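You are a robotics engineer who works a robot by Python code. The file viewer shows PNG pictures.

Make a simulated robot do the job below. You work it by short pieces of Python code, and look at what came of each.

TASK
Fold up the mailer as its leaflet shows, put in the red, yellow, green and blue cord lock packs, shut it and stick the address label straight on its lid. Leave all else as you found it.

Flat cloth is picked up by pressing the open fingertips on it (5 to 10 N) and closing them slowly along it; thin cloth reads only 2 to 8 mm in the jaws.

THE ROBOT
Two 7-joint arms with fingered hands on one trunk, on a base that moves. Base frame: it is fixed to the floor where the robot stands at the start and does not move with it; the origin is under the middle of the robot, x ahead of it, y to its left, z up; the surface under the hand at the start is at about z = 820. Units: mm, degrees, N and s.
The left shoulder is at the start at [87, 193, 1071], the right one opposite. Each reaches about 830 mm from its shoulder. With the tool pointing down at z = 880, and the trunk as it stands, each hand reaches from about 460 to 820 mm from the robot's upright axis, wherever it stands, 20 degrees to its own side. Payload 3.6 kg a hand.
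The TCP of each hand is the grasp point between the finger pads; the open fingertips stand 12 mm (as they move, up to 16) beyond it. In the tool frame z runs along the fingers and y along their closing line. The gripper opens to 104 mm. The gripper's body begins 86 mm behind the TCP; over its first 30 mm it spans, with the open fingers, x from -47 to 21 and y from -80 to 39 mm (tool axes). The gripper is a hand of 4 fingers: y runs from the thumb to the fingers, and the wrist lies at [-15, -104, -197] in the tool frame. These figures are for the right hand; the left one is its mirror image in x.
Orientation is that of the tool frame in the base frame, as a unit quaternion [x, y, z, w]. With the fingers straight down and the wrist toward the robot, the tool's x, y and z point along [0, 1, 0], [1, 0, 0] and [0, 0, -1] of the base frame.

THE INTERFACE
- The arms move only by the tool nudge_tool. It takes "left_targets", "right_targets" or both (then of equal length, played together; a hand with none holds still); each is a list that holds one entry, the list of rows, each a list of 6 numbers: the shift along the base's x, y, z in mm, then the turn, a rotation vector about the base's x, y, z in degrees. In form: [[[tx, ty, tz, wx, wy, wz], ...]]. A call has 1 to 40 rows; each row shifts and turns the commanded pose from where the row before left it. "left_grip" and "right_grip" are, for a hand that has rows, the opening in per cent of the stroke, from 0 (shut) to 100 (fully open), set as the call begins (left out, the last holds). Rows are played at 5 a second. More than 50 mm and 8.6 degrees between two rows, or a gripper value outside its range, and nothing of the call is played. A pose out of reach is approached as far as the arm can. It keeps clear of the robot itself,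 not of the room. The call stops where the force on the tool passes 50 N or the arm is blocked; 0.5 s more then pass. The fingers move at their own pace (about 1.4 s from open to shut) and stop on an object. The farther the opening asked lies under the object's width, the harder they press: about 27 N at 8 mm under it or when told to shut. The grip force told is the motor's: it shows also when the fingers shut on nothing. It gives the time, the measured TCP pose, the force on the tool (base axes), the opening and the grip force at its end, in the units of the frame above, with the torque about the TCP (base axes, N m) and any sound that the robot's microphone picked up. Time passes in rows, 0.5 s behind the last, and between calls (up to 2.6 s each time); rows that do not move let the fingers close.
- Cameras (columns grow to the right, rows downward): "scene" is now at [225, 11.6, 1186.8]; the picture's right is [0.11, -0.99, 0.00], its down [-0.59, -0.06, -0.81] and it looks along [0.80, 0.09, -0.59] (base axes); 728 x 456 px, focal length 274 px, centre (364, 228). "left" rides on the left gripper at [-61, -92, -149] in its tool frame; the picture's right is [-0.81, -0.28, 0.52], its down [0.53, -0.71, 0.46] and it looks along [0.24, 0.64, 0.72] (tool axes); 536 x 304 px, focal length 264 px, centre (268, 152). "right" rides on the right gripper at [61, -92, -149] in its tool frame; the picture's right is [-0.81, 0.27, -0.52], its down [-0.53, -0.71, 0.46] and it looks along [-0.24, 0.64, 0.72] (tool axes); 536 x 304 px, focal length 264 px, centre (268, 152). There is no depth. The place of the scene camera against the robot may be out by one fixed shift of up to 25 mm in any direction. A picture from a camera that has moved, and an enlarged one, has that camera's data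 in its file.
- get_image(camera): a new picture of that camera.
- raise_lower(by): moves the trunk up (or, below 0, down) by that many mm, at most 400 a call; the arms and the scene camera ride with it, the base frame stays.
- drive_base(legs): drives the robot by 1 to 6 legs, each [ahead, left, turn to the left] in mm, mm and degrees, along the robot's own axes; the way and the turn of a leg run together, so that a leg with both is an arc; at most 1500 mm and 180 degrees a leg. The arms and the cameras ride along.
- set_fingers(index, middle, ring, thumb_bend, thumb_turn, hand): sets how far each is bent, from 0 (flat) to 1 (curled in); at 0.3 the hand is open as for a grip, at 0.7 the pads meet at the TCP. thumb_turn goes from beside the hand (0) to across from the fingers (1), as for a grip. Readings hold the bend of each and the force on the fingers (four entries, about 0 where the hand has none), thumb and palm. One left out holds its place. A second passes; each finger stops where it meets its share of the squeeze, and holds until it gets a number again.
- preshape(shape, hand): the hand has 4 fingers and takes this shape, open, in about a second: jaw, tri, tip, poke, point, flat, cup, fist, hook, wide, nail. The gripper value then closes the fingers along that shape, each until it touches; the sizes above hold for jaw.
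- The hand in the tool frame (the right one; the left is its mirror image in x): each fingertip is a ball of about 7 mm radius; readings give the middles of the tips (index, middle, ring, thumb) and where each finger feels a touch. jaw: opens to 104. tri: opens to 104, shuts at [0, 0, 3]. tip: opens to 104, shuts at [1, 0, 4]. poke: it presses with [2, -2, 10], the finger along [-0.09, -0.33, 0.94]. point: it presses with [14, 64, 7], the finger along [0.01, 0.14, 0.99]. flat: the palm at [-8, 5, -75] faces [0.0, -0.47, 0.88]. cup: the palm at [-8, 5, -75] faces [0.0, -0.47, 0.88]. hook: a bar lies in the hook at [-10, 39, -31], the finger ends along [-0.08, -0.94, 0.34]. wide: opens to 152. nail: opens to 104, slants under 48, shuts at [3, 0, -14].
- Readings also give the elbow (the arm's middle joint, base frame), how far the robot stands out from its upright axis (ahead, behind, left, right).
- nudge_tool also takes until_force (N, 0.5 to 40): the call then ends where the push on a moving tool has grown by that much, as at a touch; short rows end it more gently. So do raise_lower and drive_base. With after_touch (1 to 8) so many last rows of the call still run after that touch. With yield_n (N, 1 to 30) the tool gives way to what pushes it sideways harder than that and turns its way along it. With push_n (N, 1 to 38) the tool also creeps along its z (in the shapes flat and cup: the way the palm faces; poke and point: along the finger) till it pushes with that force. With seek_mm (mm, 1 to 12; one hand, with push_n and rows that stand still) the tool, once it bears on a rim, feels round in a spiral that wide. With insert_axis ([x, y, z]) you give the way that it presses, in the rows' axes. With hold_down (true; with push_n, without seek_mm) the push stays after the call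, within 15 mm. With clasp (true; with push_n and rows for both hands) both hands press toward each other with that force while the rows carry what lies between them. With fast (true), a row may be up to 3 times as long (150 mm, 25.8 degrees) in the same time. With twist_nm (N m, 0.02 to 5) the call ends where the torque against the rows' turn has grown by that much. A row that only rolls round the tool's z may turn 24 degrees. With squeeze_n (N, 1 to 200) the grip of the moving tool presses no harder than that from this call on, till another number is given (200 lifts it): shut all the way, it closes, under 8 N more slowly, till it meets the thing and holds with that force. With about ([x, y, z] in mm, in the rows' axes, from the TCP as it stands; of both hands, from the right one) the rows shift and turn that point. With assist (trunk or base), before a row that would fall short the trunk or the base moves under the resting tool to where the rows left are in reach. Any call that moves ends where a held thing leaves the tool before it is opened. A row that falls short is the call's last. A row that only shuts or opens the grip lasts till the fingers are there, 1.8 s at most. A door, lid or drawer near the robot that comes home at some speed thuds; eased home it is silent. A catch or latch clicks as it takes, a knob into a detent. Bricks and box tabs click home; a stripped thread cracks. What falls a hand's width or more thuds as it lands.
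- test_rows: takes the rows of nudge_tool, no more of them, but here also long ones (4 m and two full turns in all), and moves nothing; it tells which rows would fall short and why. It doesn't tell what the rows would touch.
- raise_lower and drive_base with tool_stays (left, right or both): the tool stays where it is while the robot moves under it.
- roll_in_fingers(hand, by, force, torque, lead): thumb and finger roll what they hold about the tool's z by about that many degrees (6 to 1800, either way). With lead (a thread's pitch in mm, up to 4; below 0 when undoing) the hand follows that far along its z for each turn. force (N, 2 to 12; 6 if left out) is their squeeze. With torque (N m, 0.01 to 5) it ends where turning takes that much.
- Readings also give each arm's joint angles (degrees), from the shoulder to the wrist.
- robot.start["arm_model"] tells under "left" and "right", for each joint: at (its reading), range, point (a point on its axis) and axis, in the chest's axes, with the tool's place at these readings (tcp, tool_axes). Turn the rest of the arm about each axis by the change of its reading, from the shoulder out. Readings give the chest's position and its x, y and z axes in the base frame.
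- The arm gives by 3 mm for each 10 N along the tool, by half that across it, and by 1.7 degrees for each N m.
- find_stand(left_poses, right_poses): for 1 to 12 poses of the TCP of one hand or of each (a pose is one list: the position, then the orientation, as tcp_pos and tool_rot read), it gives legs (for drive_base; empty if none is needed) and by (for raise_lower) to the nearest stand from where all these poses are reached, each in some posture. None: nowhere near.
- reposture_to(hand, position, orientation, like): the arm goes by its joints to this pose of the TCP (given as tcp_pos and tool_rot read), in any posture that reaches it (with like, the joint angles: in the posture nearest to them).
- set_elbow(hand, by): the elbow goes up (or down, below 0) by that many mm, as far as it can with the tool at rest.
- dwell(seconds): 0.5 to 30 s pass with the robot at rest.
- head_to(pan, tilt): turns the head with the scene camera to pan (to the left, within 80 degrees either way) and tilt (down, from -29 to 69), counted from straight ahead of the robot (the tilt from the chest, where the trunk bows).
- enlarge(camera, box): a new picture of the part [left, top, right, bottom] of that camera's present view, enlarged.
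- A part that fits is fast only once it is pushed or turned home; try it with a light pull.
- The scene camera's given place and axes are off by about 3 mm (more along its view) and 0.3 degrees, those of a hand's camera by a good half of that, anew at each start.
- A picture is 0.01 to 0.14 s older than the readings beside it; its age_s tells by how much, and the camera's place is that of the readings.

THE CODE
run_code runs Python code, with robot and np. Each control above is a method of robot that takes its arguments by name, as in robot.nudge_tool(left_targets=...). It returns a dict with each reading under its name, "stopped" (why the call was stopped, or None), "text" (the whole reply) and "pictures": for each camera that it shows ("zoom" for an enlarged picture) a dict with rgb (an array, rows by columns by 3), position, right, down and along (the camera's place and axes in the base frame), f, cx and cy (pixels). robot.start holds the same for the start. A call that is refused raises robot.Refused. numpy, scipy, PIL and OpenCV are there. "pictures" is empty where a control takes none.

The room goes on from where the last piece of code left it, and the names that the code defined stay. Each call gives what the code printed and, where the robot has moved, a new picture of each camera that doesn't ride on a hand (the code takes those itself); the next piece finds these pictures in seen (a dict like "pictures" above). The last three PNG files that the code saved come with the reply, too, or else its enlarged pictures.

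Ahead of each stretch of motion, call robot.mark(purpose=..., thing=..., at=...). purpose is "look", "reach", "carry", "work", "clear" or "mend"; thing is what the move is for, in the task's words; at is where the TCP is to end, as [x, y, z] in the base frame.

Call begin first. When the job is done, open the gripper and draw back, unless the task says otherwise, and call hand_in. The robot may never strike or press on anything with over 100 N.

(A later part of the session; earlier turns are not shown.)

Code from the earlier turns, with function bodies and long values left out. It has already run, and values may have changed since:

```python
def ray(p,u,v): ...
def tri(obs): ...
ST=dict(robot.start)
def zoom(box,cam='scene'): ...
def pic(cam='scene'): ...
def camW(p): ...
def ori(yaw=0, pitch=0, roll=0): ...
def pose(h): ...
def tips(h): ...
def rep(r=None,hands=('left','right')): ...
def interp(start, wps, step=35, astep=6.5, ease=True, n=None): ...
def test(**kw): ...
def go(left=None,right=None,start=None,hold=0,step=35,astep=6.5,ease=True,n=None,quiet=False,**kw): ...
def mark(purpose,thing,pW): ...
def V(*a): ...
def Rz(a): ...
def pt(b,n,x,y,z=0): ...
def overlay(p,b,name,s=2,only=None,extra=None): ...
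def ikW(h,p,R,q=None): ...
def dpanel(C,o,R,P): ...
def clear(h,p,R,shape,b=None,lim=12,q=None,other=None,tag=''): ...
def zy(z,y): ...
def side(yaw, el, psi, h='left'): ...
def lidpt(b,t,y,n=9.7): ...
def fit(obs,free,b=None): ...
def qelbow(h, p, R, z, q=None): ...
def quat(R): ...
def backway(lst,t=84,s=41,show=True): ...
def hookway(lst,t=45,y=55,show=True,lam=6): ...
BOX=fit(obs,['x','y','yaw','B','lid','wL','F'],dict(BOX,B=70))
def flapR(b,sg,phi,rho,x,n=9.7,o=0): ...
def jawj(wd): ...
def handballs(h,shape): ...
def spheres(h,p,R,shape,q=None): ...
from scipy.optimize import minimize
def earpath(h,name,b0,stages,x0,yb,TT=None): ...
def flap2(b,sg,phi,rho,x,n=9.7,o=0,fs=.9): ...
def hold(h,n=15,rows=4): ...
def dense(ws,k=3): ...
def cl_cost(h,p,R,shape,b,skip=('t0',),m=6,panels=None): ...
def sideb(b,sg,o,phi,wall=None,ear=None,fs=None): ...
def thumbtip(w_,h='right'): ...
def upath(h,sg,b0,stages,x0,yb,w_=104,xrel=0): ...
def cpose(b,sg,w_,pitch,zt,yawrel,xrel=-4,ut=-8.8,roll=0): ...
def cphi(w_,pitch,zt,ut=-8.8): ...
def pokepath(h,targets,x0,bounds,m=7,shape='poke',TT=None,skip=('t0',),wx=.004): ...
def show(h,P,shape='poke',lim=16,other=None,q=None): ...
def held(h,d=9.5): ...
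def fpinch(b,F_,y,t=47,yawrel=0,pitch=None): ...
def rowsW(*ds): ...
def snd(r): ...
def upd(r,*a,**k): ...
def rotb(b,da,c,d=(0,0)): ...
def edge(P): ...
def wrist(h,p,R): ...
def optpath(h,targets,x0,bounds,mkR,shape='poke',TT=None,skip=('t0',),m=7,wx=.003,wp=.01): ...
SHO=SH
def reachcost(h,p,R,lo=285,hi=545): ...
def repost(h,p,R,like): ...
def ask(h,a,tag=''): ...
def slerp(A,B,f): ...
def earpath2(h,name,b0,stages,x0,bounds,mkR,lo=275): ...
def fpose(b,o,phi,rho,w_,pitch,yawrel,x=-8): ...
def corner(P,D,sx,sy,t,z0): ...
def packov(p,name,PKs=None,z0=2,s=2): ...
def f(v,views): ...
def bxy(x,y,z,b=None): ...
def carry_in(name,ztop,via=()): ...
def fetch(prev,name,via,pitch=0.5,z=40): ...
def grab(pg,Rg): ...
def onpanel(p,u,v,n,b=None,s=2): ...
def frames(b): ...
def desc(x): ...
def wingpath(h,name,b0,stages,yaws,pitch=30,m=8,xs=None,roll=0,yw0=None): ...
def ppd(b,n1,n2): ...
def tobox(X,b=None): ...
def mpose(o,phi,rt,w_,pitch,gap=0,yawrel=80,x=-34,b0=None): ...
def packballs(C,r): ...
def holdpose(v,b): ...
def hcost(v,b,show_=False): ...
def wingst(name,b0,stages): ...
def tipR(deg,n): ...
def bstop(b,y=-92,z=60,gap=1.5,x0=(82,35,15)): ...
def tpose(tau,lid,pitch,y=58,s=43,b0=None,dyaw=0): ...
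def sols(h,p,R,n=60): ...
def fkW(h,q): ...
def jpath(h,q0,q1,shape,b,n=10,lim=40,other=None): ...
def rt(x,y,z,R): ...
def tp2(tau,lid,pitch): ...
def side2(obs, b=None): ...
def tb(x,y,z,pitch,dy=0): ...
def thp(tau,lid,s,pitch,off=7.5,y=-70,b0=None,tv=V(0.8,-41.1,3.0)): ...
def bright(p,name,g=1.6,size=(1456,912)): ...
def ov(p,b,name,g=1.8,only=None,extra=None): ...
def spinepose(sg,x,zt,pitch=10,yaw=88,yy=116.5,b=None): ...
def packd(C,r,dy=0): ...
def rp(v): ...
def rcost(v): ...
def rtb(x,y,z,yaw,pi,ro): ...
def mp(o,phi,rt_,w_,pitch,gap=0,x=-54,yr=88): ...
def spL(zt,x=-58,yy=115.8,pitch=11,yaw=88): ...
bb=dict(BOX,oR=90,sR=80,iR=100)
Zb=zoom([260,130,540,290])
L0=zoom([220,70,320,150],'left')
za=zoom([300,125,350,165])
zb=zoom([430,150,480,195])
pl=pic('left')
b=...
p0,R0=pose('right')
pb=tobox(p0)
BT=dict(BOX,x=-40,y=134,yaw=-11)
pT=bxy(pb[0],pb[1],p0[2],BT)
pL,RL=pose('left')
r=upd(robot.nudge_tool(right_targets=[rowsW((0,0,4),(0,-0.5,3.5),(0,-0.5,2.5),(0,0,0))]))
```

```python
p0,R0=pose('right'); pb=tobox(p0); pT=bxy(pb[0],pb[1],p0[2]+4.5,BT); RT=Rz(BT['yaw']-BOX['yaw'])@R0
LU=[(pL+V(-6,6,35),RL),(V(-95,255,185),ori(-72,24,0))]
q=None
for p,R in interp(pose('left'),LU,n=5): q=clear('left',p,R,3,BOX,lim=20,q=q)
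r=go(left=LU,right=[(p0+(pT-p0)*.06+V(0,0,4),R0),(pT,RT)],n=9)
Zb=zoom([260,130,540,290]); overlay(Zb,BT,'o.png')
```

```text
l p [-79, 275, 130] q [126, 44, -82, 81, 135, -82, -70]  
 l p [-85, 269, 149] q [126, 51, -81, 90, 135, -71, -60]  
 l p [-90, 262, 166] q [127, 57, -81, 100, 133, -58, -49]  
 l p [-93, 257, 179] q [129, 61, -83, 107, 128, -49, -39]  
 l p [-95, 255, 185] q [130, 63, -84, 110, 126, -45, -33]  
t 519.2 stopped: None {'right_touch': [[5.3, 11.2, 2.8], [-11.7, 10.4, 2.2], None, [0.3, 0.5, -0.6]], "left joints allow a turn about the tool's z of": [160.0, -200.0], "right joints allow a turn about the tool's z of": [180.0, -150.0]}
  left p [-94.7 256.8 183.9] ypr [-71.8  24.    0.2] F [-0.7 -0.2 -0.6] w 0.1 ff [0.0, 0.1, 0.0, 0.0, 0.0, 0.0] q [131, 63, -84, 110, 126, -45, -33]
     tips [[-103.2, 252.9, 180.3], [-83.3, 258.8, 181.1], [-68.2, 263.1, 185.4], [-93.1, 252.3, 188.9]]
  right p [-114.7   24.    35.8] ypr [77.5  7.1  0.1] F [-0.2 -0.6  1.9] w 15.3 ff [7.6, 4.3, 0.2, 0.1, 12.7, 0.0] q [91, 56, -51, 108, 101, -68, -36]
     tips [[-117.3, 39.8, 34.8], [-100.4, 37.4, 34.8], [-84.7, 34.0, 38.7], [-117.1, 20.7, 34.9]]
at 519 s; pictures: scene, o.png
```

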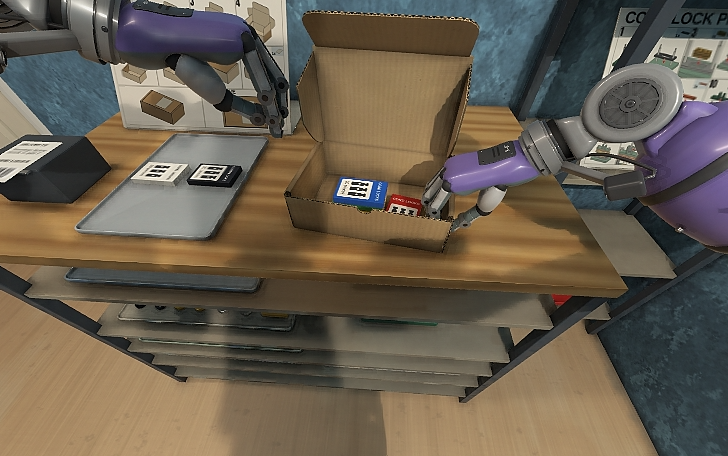

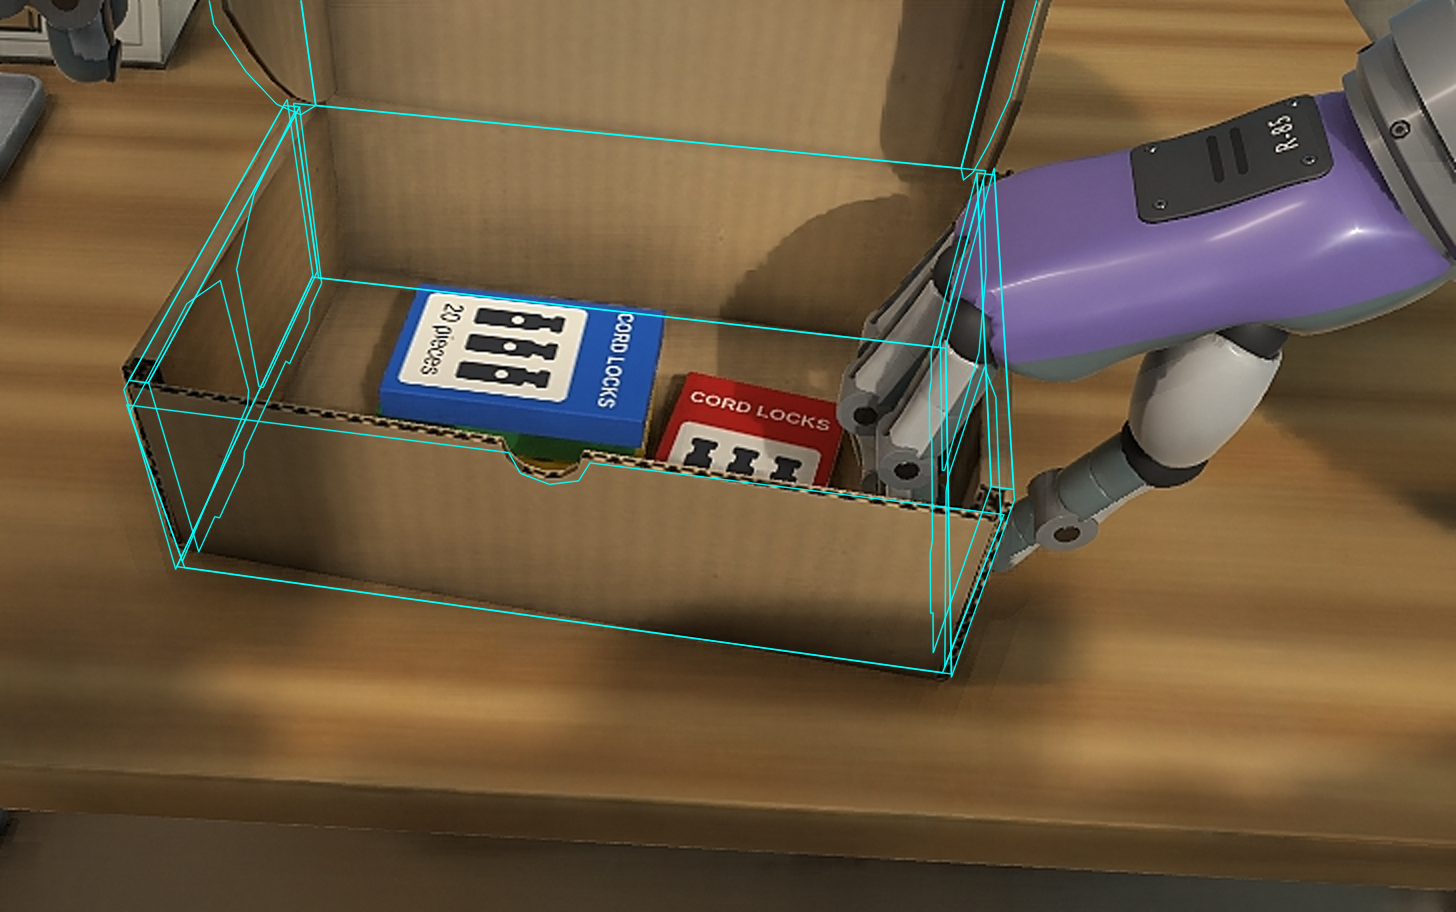

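```python
zt=zoom([280,0,500,140]); pl=pic('left')
b=fit([(Zb,504,439,'F',-75.2,11),(Zb,584,455,'F',-75.2,-11),(Zb,127,380,'F',-75.2,118.6),(Zb,1003,519,'F',-75.2,-118.6),(Zb,186,549,'base',-76.3,121.2),(Zb,944,679,'base',-76.3,-121.2),(Zb,336,92,'B',75.2,112)],['x','y','yaw','F','B'],BT)
BOX.update({k:b[k] for k in('x','y','yaw','F','B')}); overlay(zt,BOX,'z.png'); overlay(pl,BOX,'l.png')
for h in SHO: SHO[h]=ikW(h,*pose(h))[2][1]
def sweepcost(h,p,R,shape,b,m=8,skip=('t0','t1','t2')):
    c=cl_cost(h,p,R,shape,b,skip=skip,m=m)
    for l in(30,60,88): c+=cl_cost(h,p,R,shape,dict(b,lid=l,tuck=100),skip=(),m=m,panels=('lid','wR','tuck'))
    return c
def cup(v): return (bxy(*v[:3]),ori(BOX['yaw']+v[3],v[4],v[5]))
def cupcost(v,wd=104,info=False):
    p,R=cup(v); J=jawj(wd); T=np.array([tobox(p+R@f[3]) for f in J['f']]); gap=T[:,0]-76.3-8.35; i=np.argmin(gap)
    c=sweepcost('right',p,R,wd,BOX)+reachcost('right',p,R,300,520)+2*(gap.min()-3)**2+.05*(T[i,1]+70)**2+.05*(T[i,2]-55)**2+np.maximum(0,-106-T[i,1])**2+np.maximum(0,T[:,2].max()-72)**2*.3
    if info: print(np.round(T),round(np.linalg.norm(wrist('right',p,R)-SHO['right'])))
    return c
res=[]
for x0 in ([30,-110,55,75,60,70],[35,-115,60,50,40,45],[40,-120,70,60,30,40],[30,-110,55,90,70,80]):
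    s=minimize(cupcost,x0,method='L-BFGS-B',options=dict(eps=.3,maxfun=900)); res.append(s); print(np.round(s.x),round(s.fun,1)); cupcost(s.x,info=True)
    clear('right',*cup(s.x),104,BOX,lim=16)
```

```text
{'x': -37.5, 'y': 131.5, 'yaw': -13.6, 'F': 85.9, 'B': 88.3} res mm [0.6, 0.4, 1.9, 1.7, 1.7, 0.6, 0.2]
[  42. -109.   40.   56.   24.   70.] 1.0
[[ 88. -73.  53.]
 [ 93. -76.  37.]
 [ 99. -82.  22.]] 521
 r p [-22, 16, 40] q [78, 46, -44, 72, 138, -58, -13]  t0/B:0 t1/B:6 f0/B:7 t3/oR:8 t3/eFR:10 f1/B:13 t2/B:13 t3/eBR:14 f0/lid:15 t2/table:15 t0/lid:16
[  45. -113.   46.   42.    5.   58.] 1.1
[[ 88. -73.  52.]
 [ 94. -79.  38.]
 [102. -89.  26.]] 512
 r p [-21, 11, 46] q [87, 48, -48, 75, 124, -61, -3]  t0/B:0 t1/B:7 f0/B:7 f0/lid:12 f1/B:14 t0/lid:14 t2/B:15
[  41. -109.   52.   28.   -5.   66.] 0.9
[[ 87. -72.  54.]
 [ 91. -78.  38.]
 [ 96. -87.  24.]] 506
 r p [-24, 16, 52] q [84, 50, -48, 77, 128, -57, 4]  t0/B:0 t1/B:4 f0/B:7 t3/oR:8 t2/B:9 t3/eFR:10 f1/B:11 f0/lid:13 t0/lid:14
[  46. -101.   82.   91.   61.  105.] 11.9
[[ 95. -68.  74.]
 [ 90. -68.  58.]
 [ 88. -72.  41.]] 516
 r p [-17, 23, 82] q [77, 47, -45, 73, 149, -55, 14]  t2/B:1 t1/B:3 t0/B:7 t0/lid:7 f2/B:9 f1/B:10 t3/sR:10 t3/oR:12 arm/table:12 f0/B:14 t1/lid:14 wrist/table:14 f0/lid:15 t3/iR:15
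at 519 s; pictures: z.png, l.png
```

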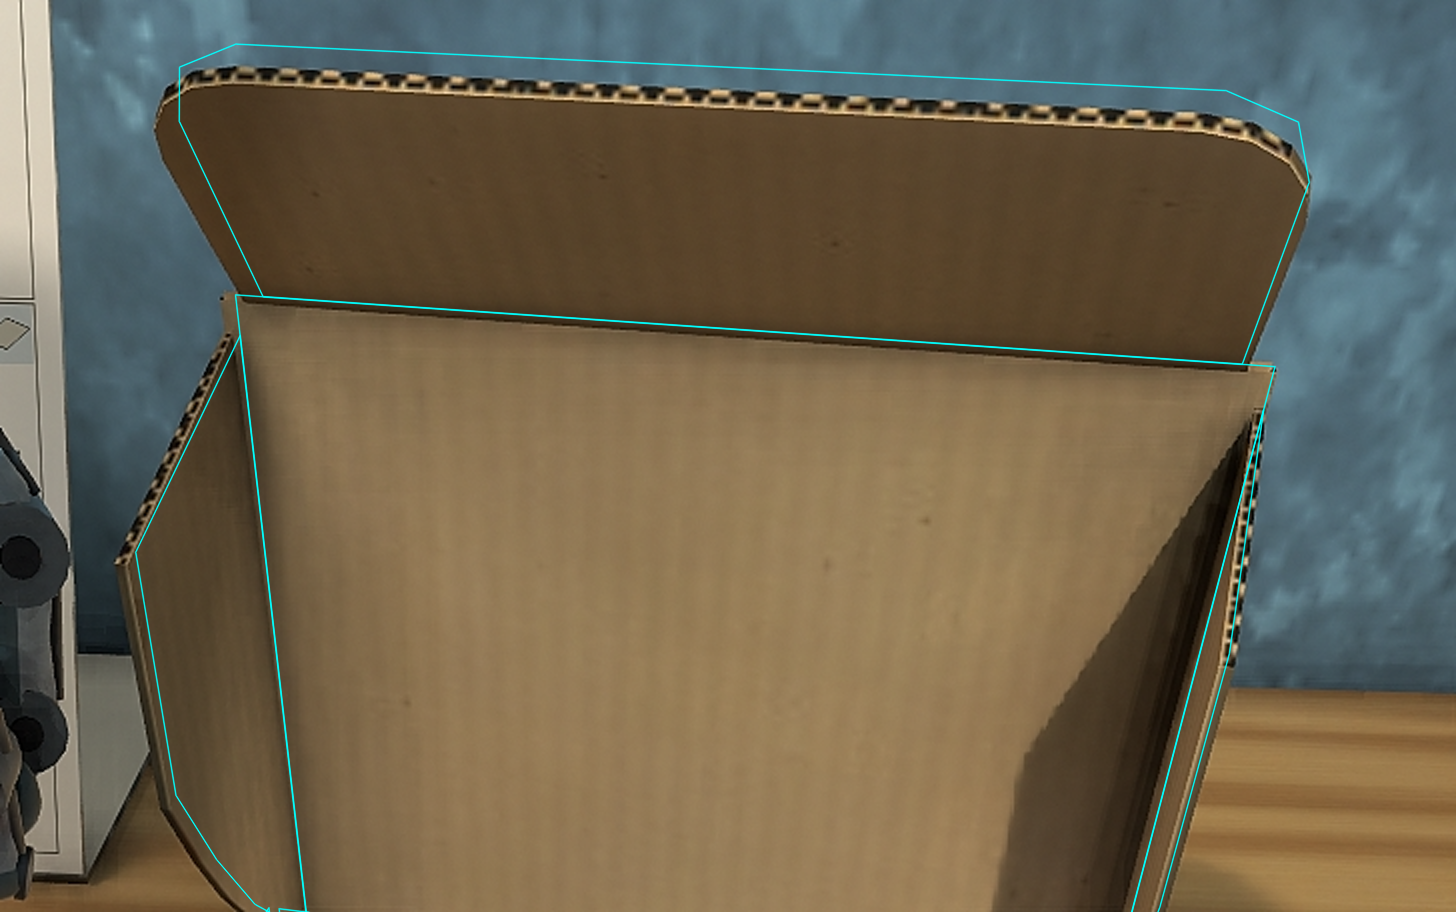

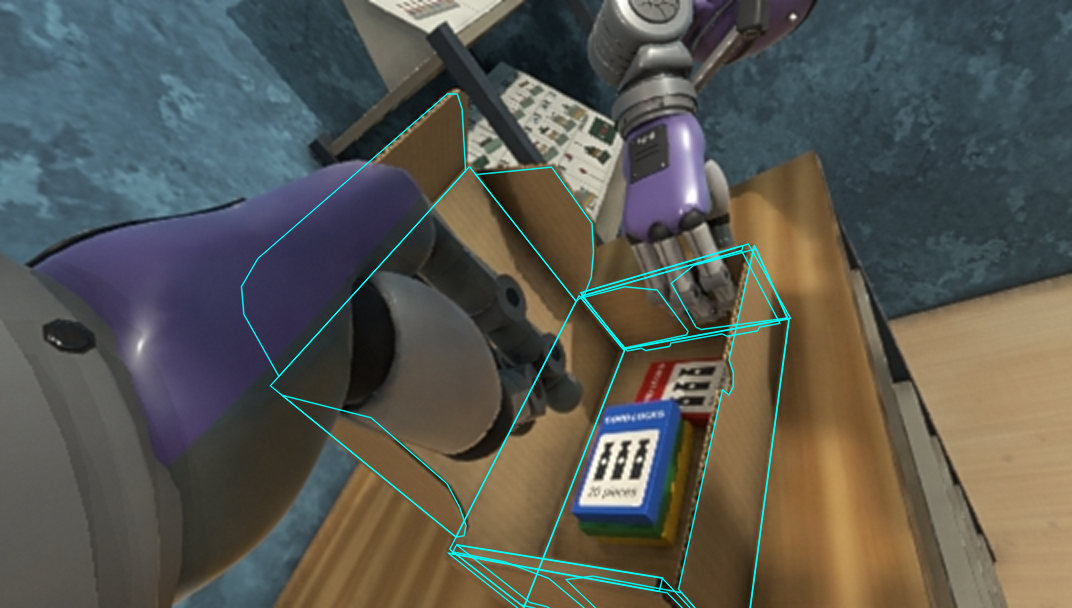

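```python
b=fit([(zt,222,296,'lid',150.3,110.6),(zt,1275,366,'lid',150.3,-110.6),(zt,122,562,'wL',120,65.5),(zt,1228,664,'wR',120,-65.5),(zt,163,806,'wL',66,65.5),(zt,240,75,'tuck',70.5,84),(zt,1200,123,'tuck',70.5,-84),(pl,470,167,'lid',150,-110.6),(pl,553,167,'wR',120,-65.5)],['B','lid','tuck','wL','wR','y'],dict(BOX,B=90.5))
BOX.update(B=90.3,lid=b['lid']+b['B']-90.3,tuck=b['tuck'],wL=b['wL'],wR=b['wR']); print(BOX['lid'])
CUP=cup([45.5,-113,46,42,5,58]); cupcost([45.5,-113,46,42,5,58],info=True)
p0,R0=pose('right'); pb=tobox(p0)
R1=[tb(pb[0],-116,70,9,88),tb(pb[0]+2,-122,108,13,86),(bxy(-40,-175,112),slerp(R0,CUP[1],.3))]
R2=[(bxy(15,-195,88),slerp(R0,CUP[1],.7)),(bxy(56,-165,54),CUP[1]),(bxy(53,-128,47),CUP[1]),CUP]
q=None
for p,R in interp(pose('right'),R1,n=7): q=clear('right',p,R,38,BOX,lim=12,q=q)
print()
for p,R in interp(R1[-1],R2,n=10): q=clear('right',p,R,104,BOX,lim=14,q=q)
T0,_=thp(BOX['tuck'],BOX['lid'],56,4,off=19); print(tobox(T0[0]),tobox(pt(BOX,'tuck',70.5,0)))
L1=[tb(-70,90,250,24,-42),tb(-42,25,312,18,-20)]
L2=[tb(20,-45,320,8,-5),tb(66,-70,312,4),T0]
q=None
for p,R in interp(pose('left'),L1,n=6): q=clear('left',p,R,66,BOX,lim=25,q=q)
for p,R in interp(L1[-1],L2,n=9): q=clear('left',p,R,66,BOX,lim=25,q=q)
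test(left=L1+L2,right=R1+R2,step=35,astep=7)
```

```text
{'B': 85.9, 'lid': 5.9, 'tuck': 44.7, 'wL': 85.7, 'wR': 91.0, 'y': 132.6} res mm [1.5, 1.0, 0.6, 0.1, 1.1, 1.6, 0.4, 1.1, 1.2]
1.5057615458441234
[[ 88. -72.  52.]
 [ 94. -79.  38.]
 [102. -88.  25.]] 513
 r p [-114, 27, 51] q [92, 57, -50, 109, 101, -68, -34]  t2/iR:12 palm/wR:12
 r p [-113, 29, 81] q [94, 58, -48, 111, 102, -67, -30]  palm/wR:10 t3/oR:12
 r p [-113, 22, 108] q [94, 59, -46, 111, 106, -67, -29]  palm/wR:10
 r p [-114, 6, 109] q [94, 61, -45, 107, 110, -69, -29]  f2/wR:7
 r p [-116, -11, 111] q [94, 62, -45, 104, 114, -72, -28]  f2/wR:11
 r p [-117, -23, 112] q [94, 62, -45, 101, 116, -74, -27]  
 r p [-118, -29, 112] q [94, 63, -45, 100, 117, -74, -27]  

 r p [-112, -33, 109] q [93, 62, -45, 98, 119, -74, -26]  f2/wR:13 t2/wR:13
 r p [-100, -41, 103] q [92, 61, -45, 93, 121, -74, -24]  
 r p [-88, -49, 97] q [91, 60, -45, 88, 123, -74, -23]  
 r p [-76, -57, 92] q [91, 59, -45, 83, 125, -74, -21]  
 r p [-63, -59, 84] q [90, 58, -46, 78, 126, -73, -18]  
 r p [-48, -53, 73] q [89, 55, -47, 75, 127, -71, -15]  t0/oR:5 t0/sR:7 t0/eBR:10 t1/oR:11 t0/B:12 t0/iR:13 t1/eBR:14
 r p [-33, -46, 62] q [89, 53, -47, 71, 128, -69, -11]  t0/oR:4 t0/B:6 t0/eBR:6 t0/sR:10 t0/iR:12 t1/oR:13 t0/wR:13
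 r p [-20, -30, 52] q [88, 50, -48, 69, 128, -66, -8]  t0/B:12
 r p [-17, -2, 47] q [88, 49, -49, 72, 126, -63, -6]  t0/B:9
 r p [-20, 11, 46] q [88, 49, -50, 74, 125, -60, -4]  t0/B:3 t1/B:9 f0/B:10
[ 84.4 -70.8 284. ] [ 20.   -0.  274.3]
 l p [-92, 251, 201] q [135, 63, -86, 112, 121, -43, -24]  
 l p [-87, 240, 236] q [144, 61, -89, 115, 110, -41, -4]  
 l p [-82, 220, 264] q [152, 56, -92, 116, 98, -43, 17]  
 l p [-77, 194, 287] q [158, 48, -94, 114, 90, -49, 35]  
 l p [-74, 175, 304] q [162, 42, -95, 111, 88, -54, 44]  
 l p [-72, 166, 312] q [163, 39, -95, 109, 87, -57, 48]  
 l p [-67, 155, 313] q [164, 35, -96, 106, 87, -58, 50]  
 l p [-56, 135, 315] q [164, 29, -96, 100, 88, -61, 52]  
 l p [-45, 114, 317] q [165, 23, -97, 93, 90, -64, 54]  
 l p [-34, 94, 319] q [165, 16, -98, 85, 92, -68, 55]  
 l p [-20, 75, 318] q [164, 10, -98, 76, 93, -70, 53]  
 l p [-2, 59, 315] q [162, 4, -99, 66, 95, -72, 51]  
 l p [14, 47, 306] q [160, -1, -99, 57, 95, -73, 48]  t3/tuck:19
 l p [23, 44, 291] q [158, -2, -100, 56, 94, -71, 48]  t3/tuck:12 th/tuck:24
 l p [28, 43, 284] q [157, -3, -100, 56, 94, -70, 48]  t3/tuck:10 th/tuck:19
every row is in reach
left fingertips at the last pose, as now bent (base frame): [[453.0, -561.0, 1102.0], [462.0, -543.0, 1102.0], [470.0, -529.0, 1105.0], [462.0, -555.0, 1107.0]]
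right fingertips at the last pose, as now bent (base frame): [[418.0, -566.0, 869.0], [421.0, -575.0, 854.0], [427.0, -586.0, 842.0], [402.0, -576.0, 865.0]]
at 519 s; pictures: scene
```

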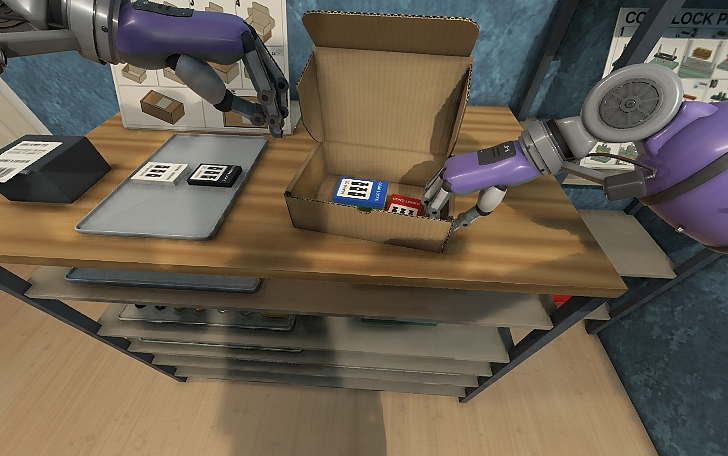

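```python
za=zoom([296,100,366,160]); bright(za,'a.png',1.5)
zl=zoom([180,200,330,304],'left'); bright(zl,'l.png',1.7,(1072,608))
print(tobox(camW(zl)['position']),tobox(camW(za)['position']))
```

```text
[-213.9  199.1  284.9] [-351.4  -60.2  341.6]
at 519 s; pictures: a.png, l.png
```

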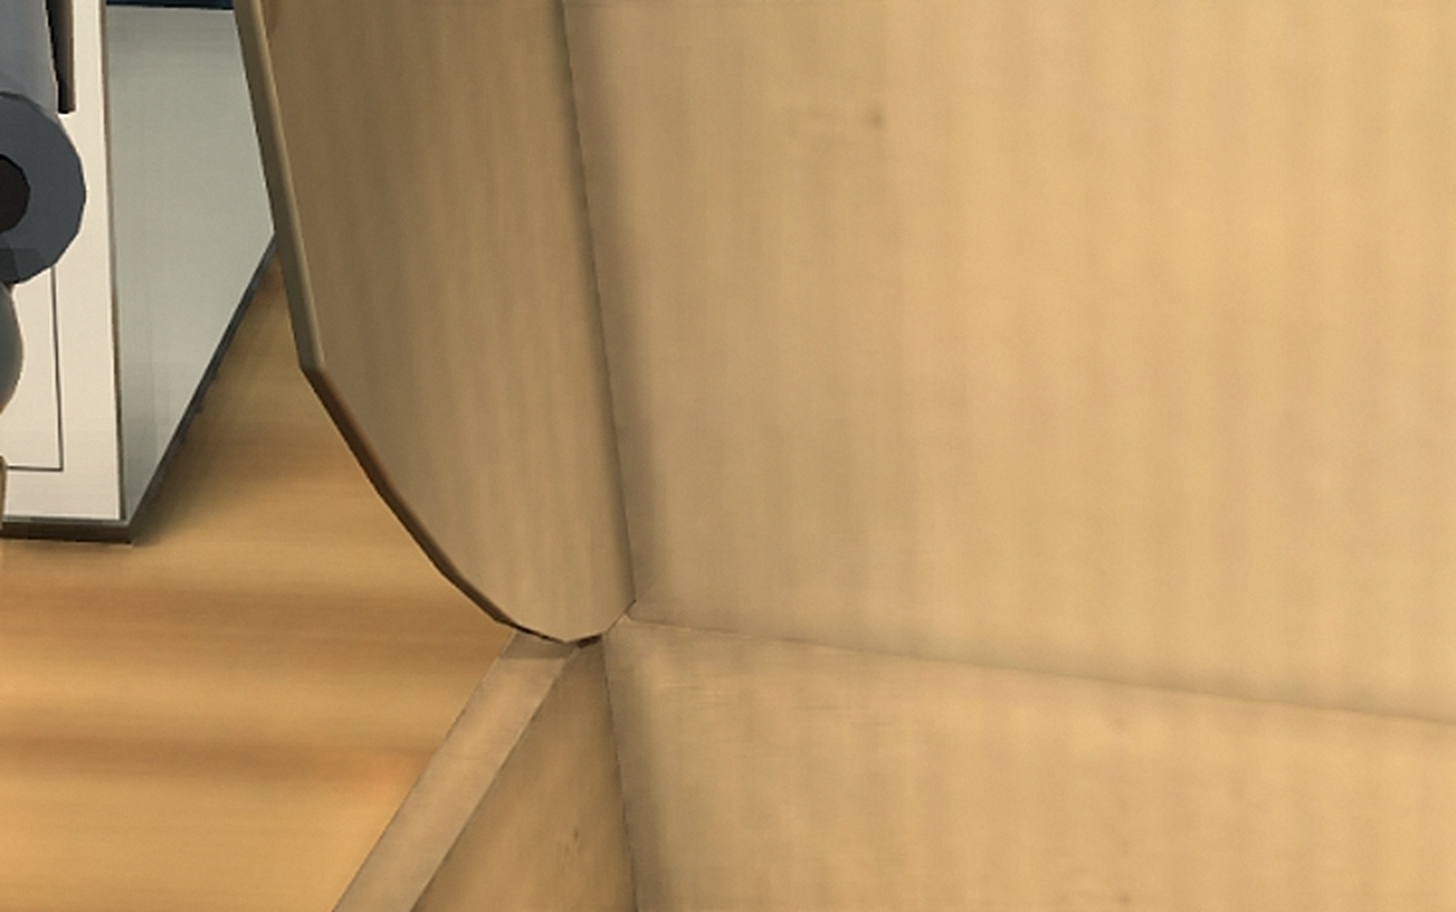

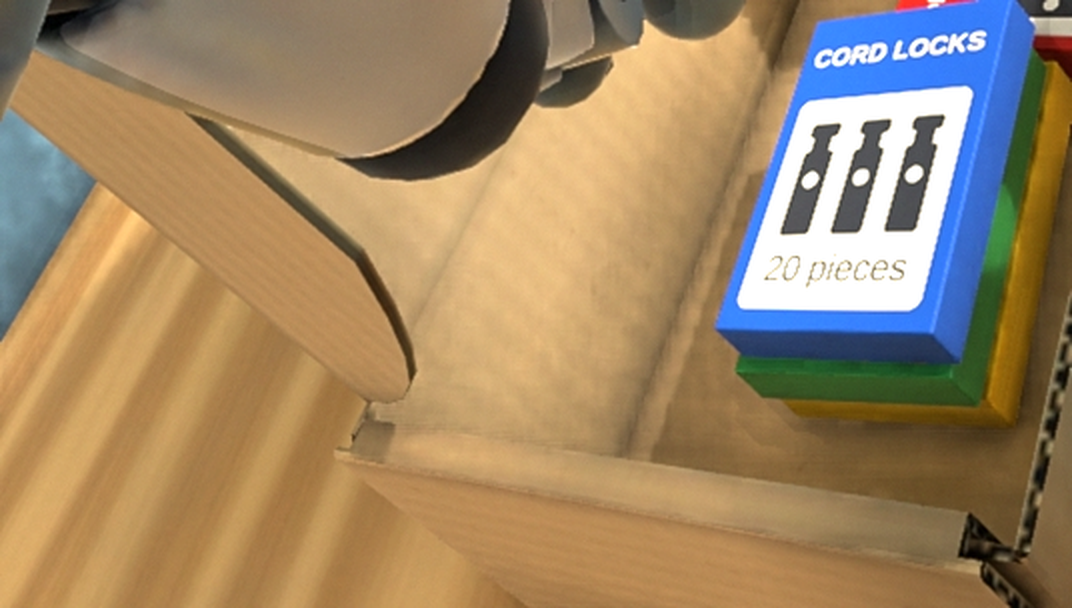

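```python
def linex(obs,b=None):
    b=b or BOX; A=[];c=[]
    for p,u,v in obs:
        o,d=ray(camW(p),u/2,v/2); o=tobox(o,b); d=Rz(b['yaw']).T@d; n=np.array([d[2],-d[1]]); n/=np.linalg.norm(n); A.append(n); c.append(n@o[[1,2]])
    x=np.linalg.lstsq(np.array(A),np.array(c),rcond=None)[0]; return np.round(x,1),np.round(np.array(A)@x-c,1)
print('spine inner',linex([(za,570,660),(za,414,908),(zl,430,428),(zl,700,470),(zl,965,514)]))
print('spine outer',linex([(za,505,648),(za,335,908),(zl,352,449),(zl,650,503),(zl,958,559)]))
def tri2(obs):
    X,e=tri([(camW(p),u/2,v/2) for p,u,v in obs]); return np.round(tobox(X),1),e
print('vertex outer',tri2([(za,301,369),(zl,352,260)]),'inner',tri2([(za,324,370),(zl,364,250)]))
print('root',tri2([(za,634,601),(zl,378,398)]))
```

```text
spine inner (array([114.8,  77.1]), array([-0.1,  0.1, -0. , -0.1,  0.1]))
spine outer (array([122.1,  78.7]), array([-0.1,  0.1,  0.1, -0. , -0.1]))
vertex outer (array([ 10.6, 116.1, 141.5]), [array([ 0.7, -5.8]), array([2.8, 1.9])]) inner (array([ 10.3, 113.7, 141.2]), [array([ 0.4, -2.9]), array([1.5, 0.9])])
root (array([ 76.8, 110.7,  78.3]), [array([-0. ,  0.7]), array([-0.2, -0.2])])
at 519 s; pictures: none, as the robot has not moved
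```

```python
BOX.update(wL=87)
R1=[tb(pb[0]-1,-116,70,9,88),tb(pb[0]-7,-122,108,13,86),(bxy(-48,-180,112),slerp(R0,CUP[1],.25))]
R2=[(bxy(10,-208,90),slerp(R0,CUP[1],.7)),(bxy(58,-182,56),CUP[1]),(bxy(56,-132,47),CUP[1]),CUP]
q=None
for p,R in interp(pose('right'),R1,n=7): q=clear('right',p,R,38,BOX,lim=12,q=q)
for p,R in interp(R1[-1],R2,n=12): q=clear('right',p,R,104,BOX,lim=14,q=q)
mark('clear','mailer right side wall',R1[-1][0])
r=upd(robot.nudge_tool(right_targets=[[[0.]*6]],right_grip=36,squeeze_n=200))
r=go(left=L1,right=R1,step=30,astep=7,left_grip=66/1.04)
ps=pic('scene'); zq=zoom([380,130,480,230]); bright(zq,'z.png',1.6); overlay(ps,BOX,'s.png')
```

```text
r p [-114, 27, 49] q [91, 57, -50, 109, 101, -68, -34]  t2/iR:11
 r p [-115, 30, 77] q [93, 58, -49, 111, 102, -67, -30]  t3/oR:11
 r p [-120, 27, 104] q [94, 60, -46, 113, 105, -66, -28]  
 r p [-123, 10, 109] q [94, 62, -45, 110, 109, -68, -28]  
 r p [-125, -10, 111] q [93, 63, -45, 107, 113, -71, -29]  
 r p [-126, -25, 112] q [93, 64, -44, 104, 116, -73, -29]  
 r p [-127, -32, 112] q [93, 64, -44, 103, 117, -75, -29]  
 r p [-122, -36, 110] q [93, 64, -44, 100, 118, -74, -28]  
 r p [-112, -44, 106] q [92, 63, -44, 96, 120, -74, -27]  
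 r p [-102, -52, 101] q [91, 63, -45, 92, 122, -74, -25]  
 r p [-93, -60, 97] q [90, 62, -45, 87, 124, -74, -23]  
 r p [-83, -68, 93] q [90, 61, -45, 83, 126, -74, -21]  
 r p [-71, -71, 86] q [89, 60, -45, 79, 127, -74, -19]  
 r p [-55, -67, 76] q [89, 57, -46, 75, 128, -73, -16]  
 r p [-40, -63, 66] q [89, 55, -47, 71, 129, -71, -13]  
 r p [-24, -59, 56] q [89, 52, -47, 66, 130, -70, -11]  
 r p [-17, -26, 50] q [89, 50, -49, 69, 128, -66, -8]  t0/B:14
 r p [-17, -1, 47] q [88, 49, -50, 72, 126, -62, -6]  t0/B:9
 r p [-20, 11, 46] q [88, 49, -50, 74, 126, -60, -4]  t0/B:3 t1/B:9 f0/B:10
t 522.7 stopped: None {"left joints allow a turn about the tool's z of": [130.0, -130.0], "right joints allow a turn about the tool's z of": [220.0, -140.0]}
  left p [-72.  165.8 312.7] ypr [-33.6  18.2  -0.1] F [ 0.5 -0.1 -0.4] w 65.4 ff [0.1, 0.0, 0.0, 0.1, 0.0, 0.0] q [152, 38, -82, 109, 81, -66, 47]
     tips [[-42.9, 138.7, 321.7], [-33.5, 152.4, 321.2], [-24.5, 166.6, 325.3], [-104.1, 187.1, 296.9]]
  right p [-126.1  -31.9  111.7] ypr [67.  11.8 14.3] F [-0.2 -0.3  0.2] w 36.6 ff [0.1, 0.0, 0.1, 0.1, 0.1, 0.0] q [93, 64, -44, 102, 117, -74, -29]
     tips [[-120.5, -5.7, 114.7], [-104.8, -12.0, 109.8], [-89.0, -19.1, 110.2], [-137.3, -54.7, 104.4]]
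at 523 s; pictures: scene, z.png, s.png
```

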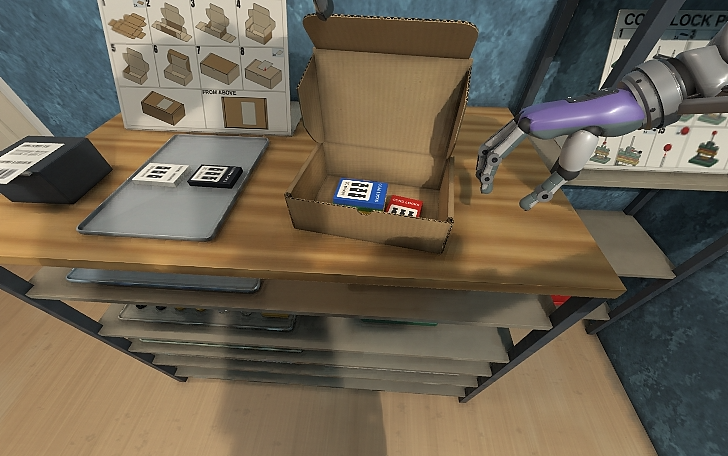

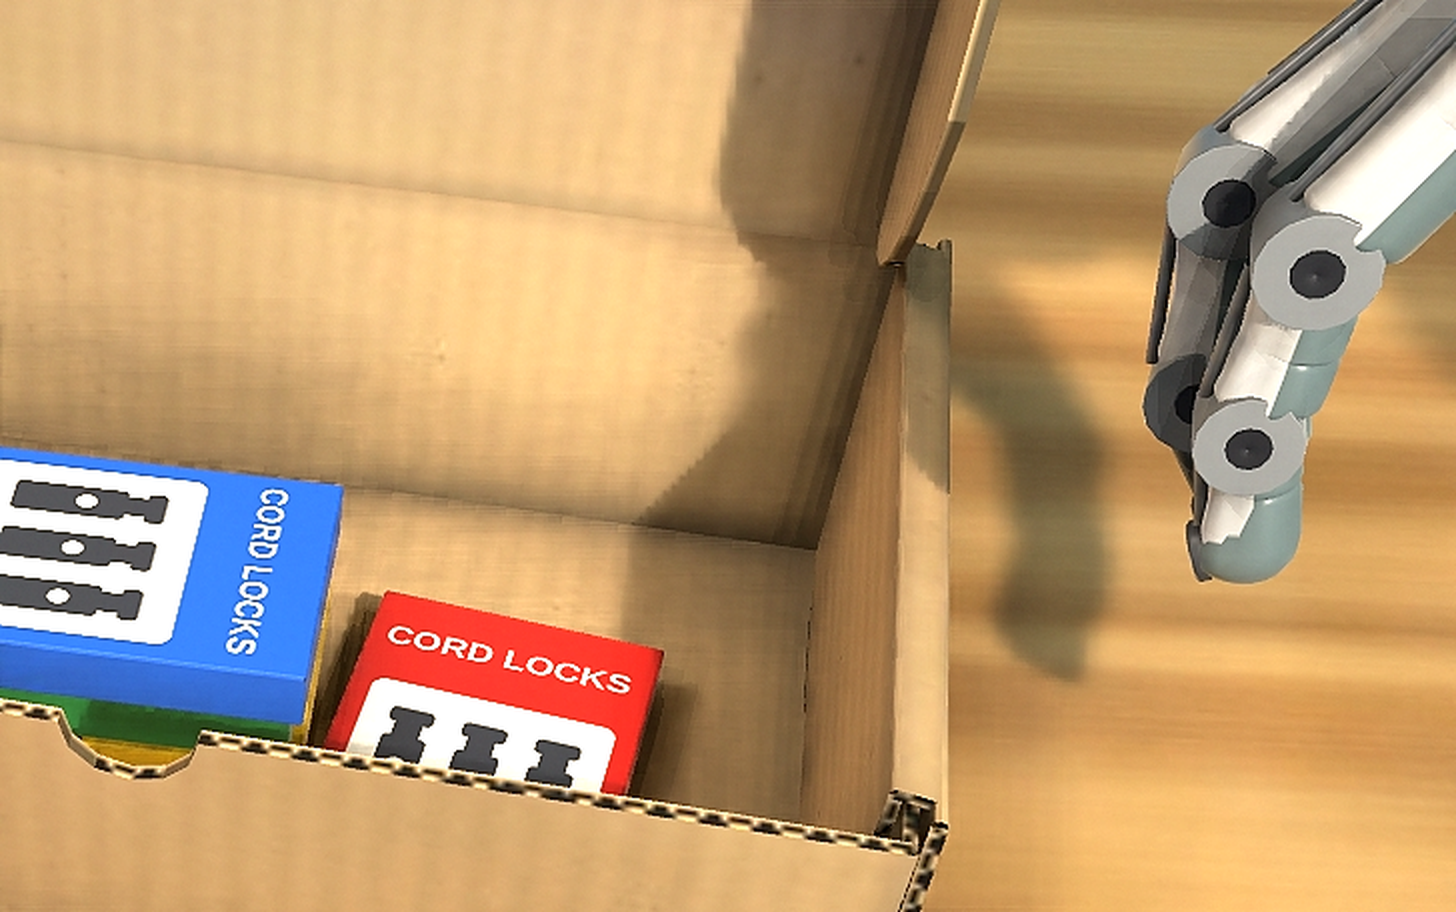

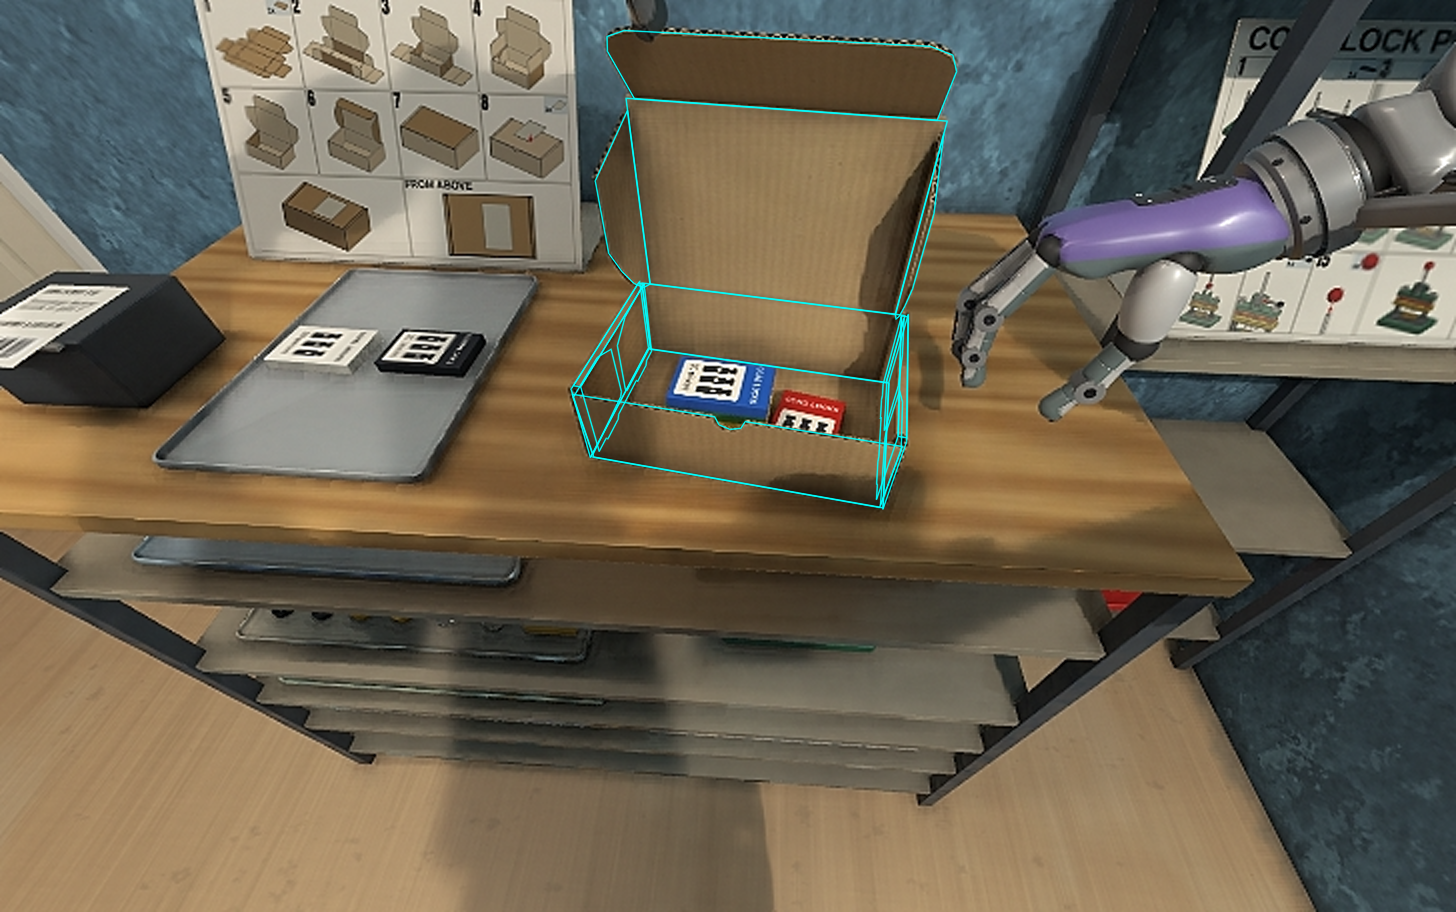

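```python
mark('reach','mailer tuck flap',T0[0])
r=go(left=L2,right=R2,step=28,astep=7,right_grip=100)
pl=pic('left'); pr=pic('right'); overlay(pl,BOX,'l.png'); overlay(pr,BOX,'r.png'); zq=zoom([275,130,515,270]); ov(zq,BOX,'z.png',g=1.4,only=['F','B','base'])
print([np.round(tobox(t),1) for t in tips('right')],[np.round(tobox(t),1) for t in tips('left')],ST['left_fingertips'])
```

```text
t 525.6 stopped: None {"left joints allow a turn about the tool's z of": [60.0, -40.0], "right joints allow a turn about the tool's z of": [130.0, -50.0]}
  left p [ 27.5  42.  284.8] ypr [-13.5   3.8   0.3] F [-0.5  0.1  0.7] w 65.4 ff [0.0, 0.0, 0.0, 0.0, 0.0, 0.0] q [150, -3, -85, 55, 79, -79, 47]
     tips [[65.1, 26.4, 283.7], [69.1, 42.5, 283.3], [73.7, 58.7, 287.4], [-12.6, 51.7, 279.1]]
  right p [-20.4  10.5  47.2] ypr [28.3  4.7 57.9] F [ 0.4 -0.2  0.1] w 93.8 ff [0.1, 0.0, 0.1, 0.0, 0.0, 0.0] q [88, 49, -51, 74, 127, -60, -5]
     tips [[31.2, 40.6, 53.2], [35.3, 31.4, 38.5], [40.0, 22.9, 25.3], [-74.2, -12.9, 44.1]]
[array([ 88.2, -72.1,  53.2]), array([ 94.4, -80.2,  38.5]), array([100.9, -87.3,  25.3]), array([  -1.5, -149. ,   44.1])] [array([124.5, -78. , 283.7]), array([124.6, -61.4, 283.3]), array([125.2, -44.6, 287.4]), array([ 43. , -71.7, 279.1])] [[-6.4, 40.1, 3.7], [10.2, 40.2, 4.2], [27.0, 41.1, 0.2], [0.0, -41.5, 3.0]]
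at 527 s; pictures: scene, l.png, r.png, z.png
```

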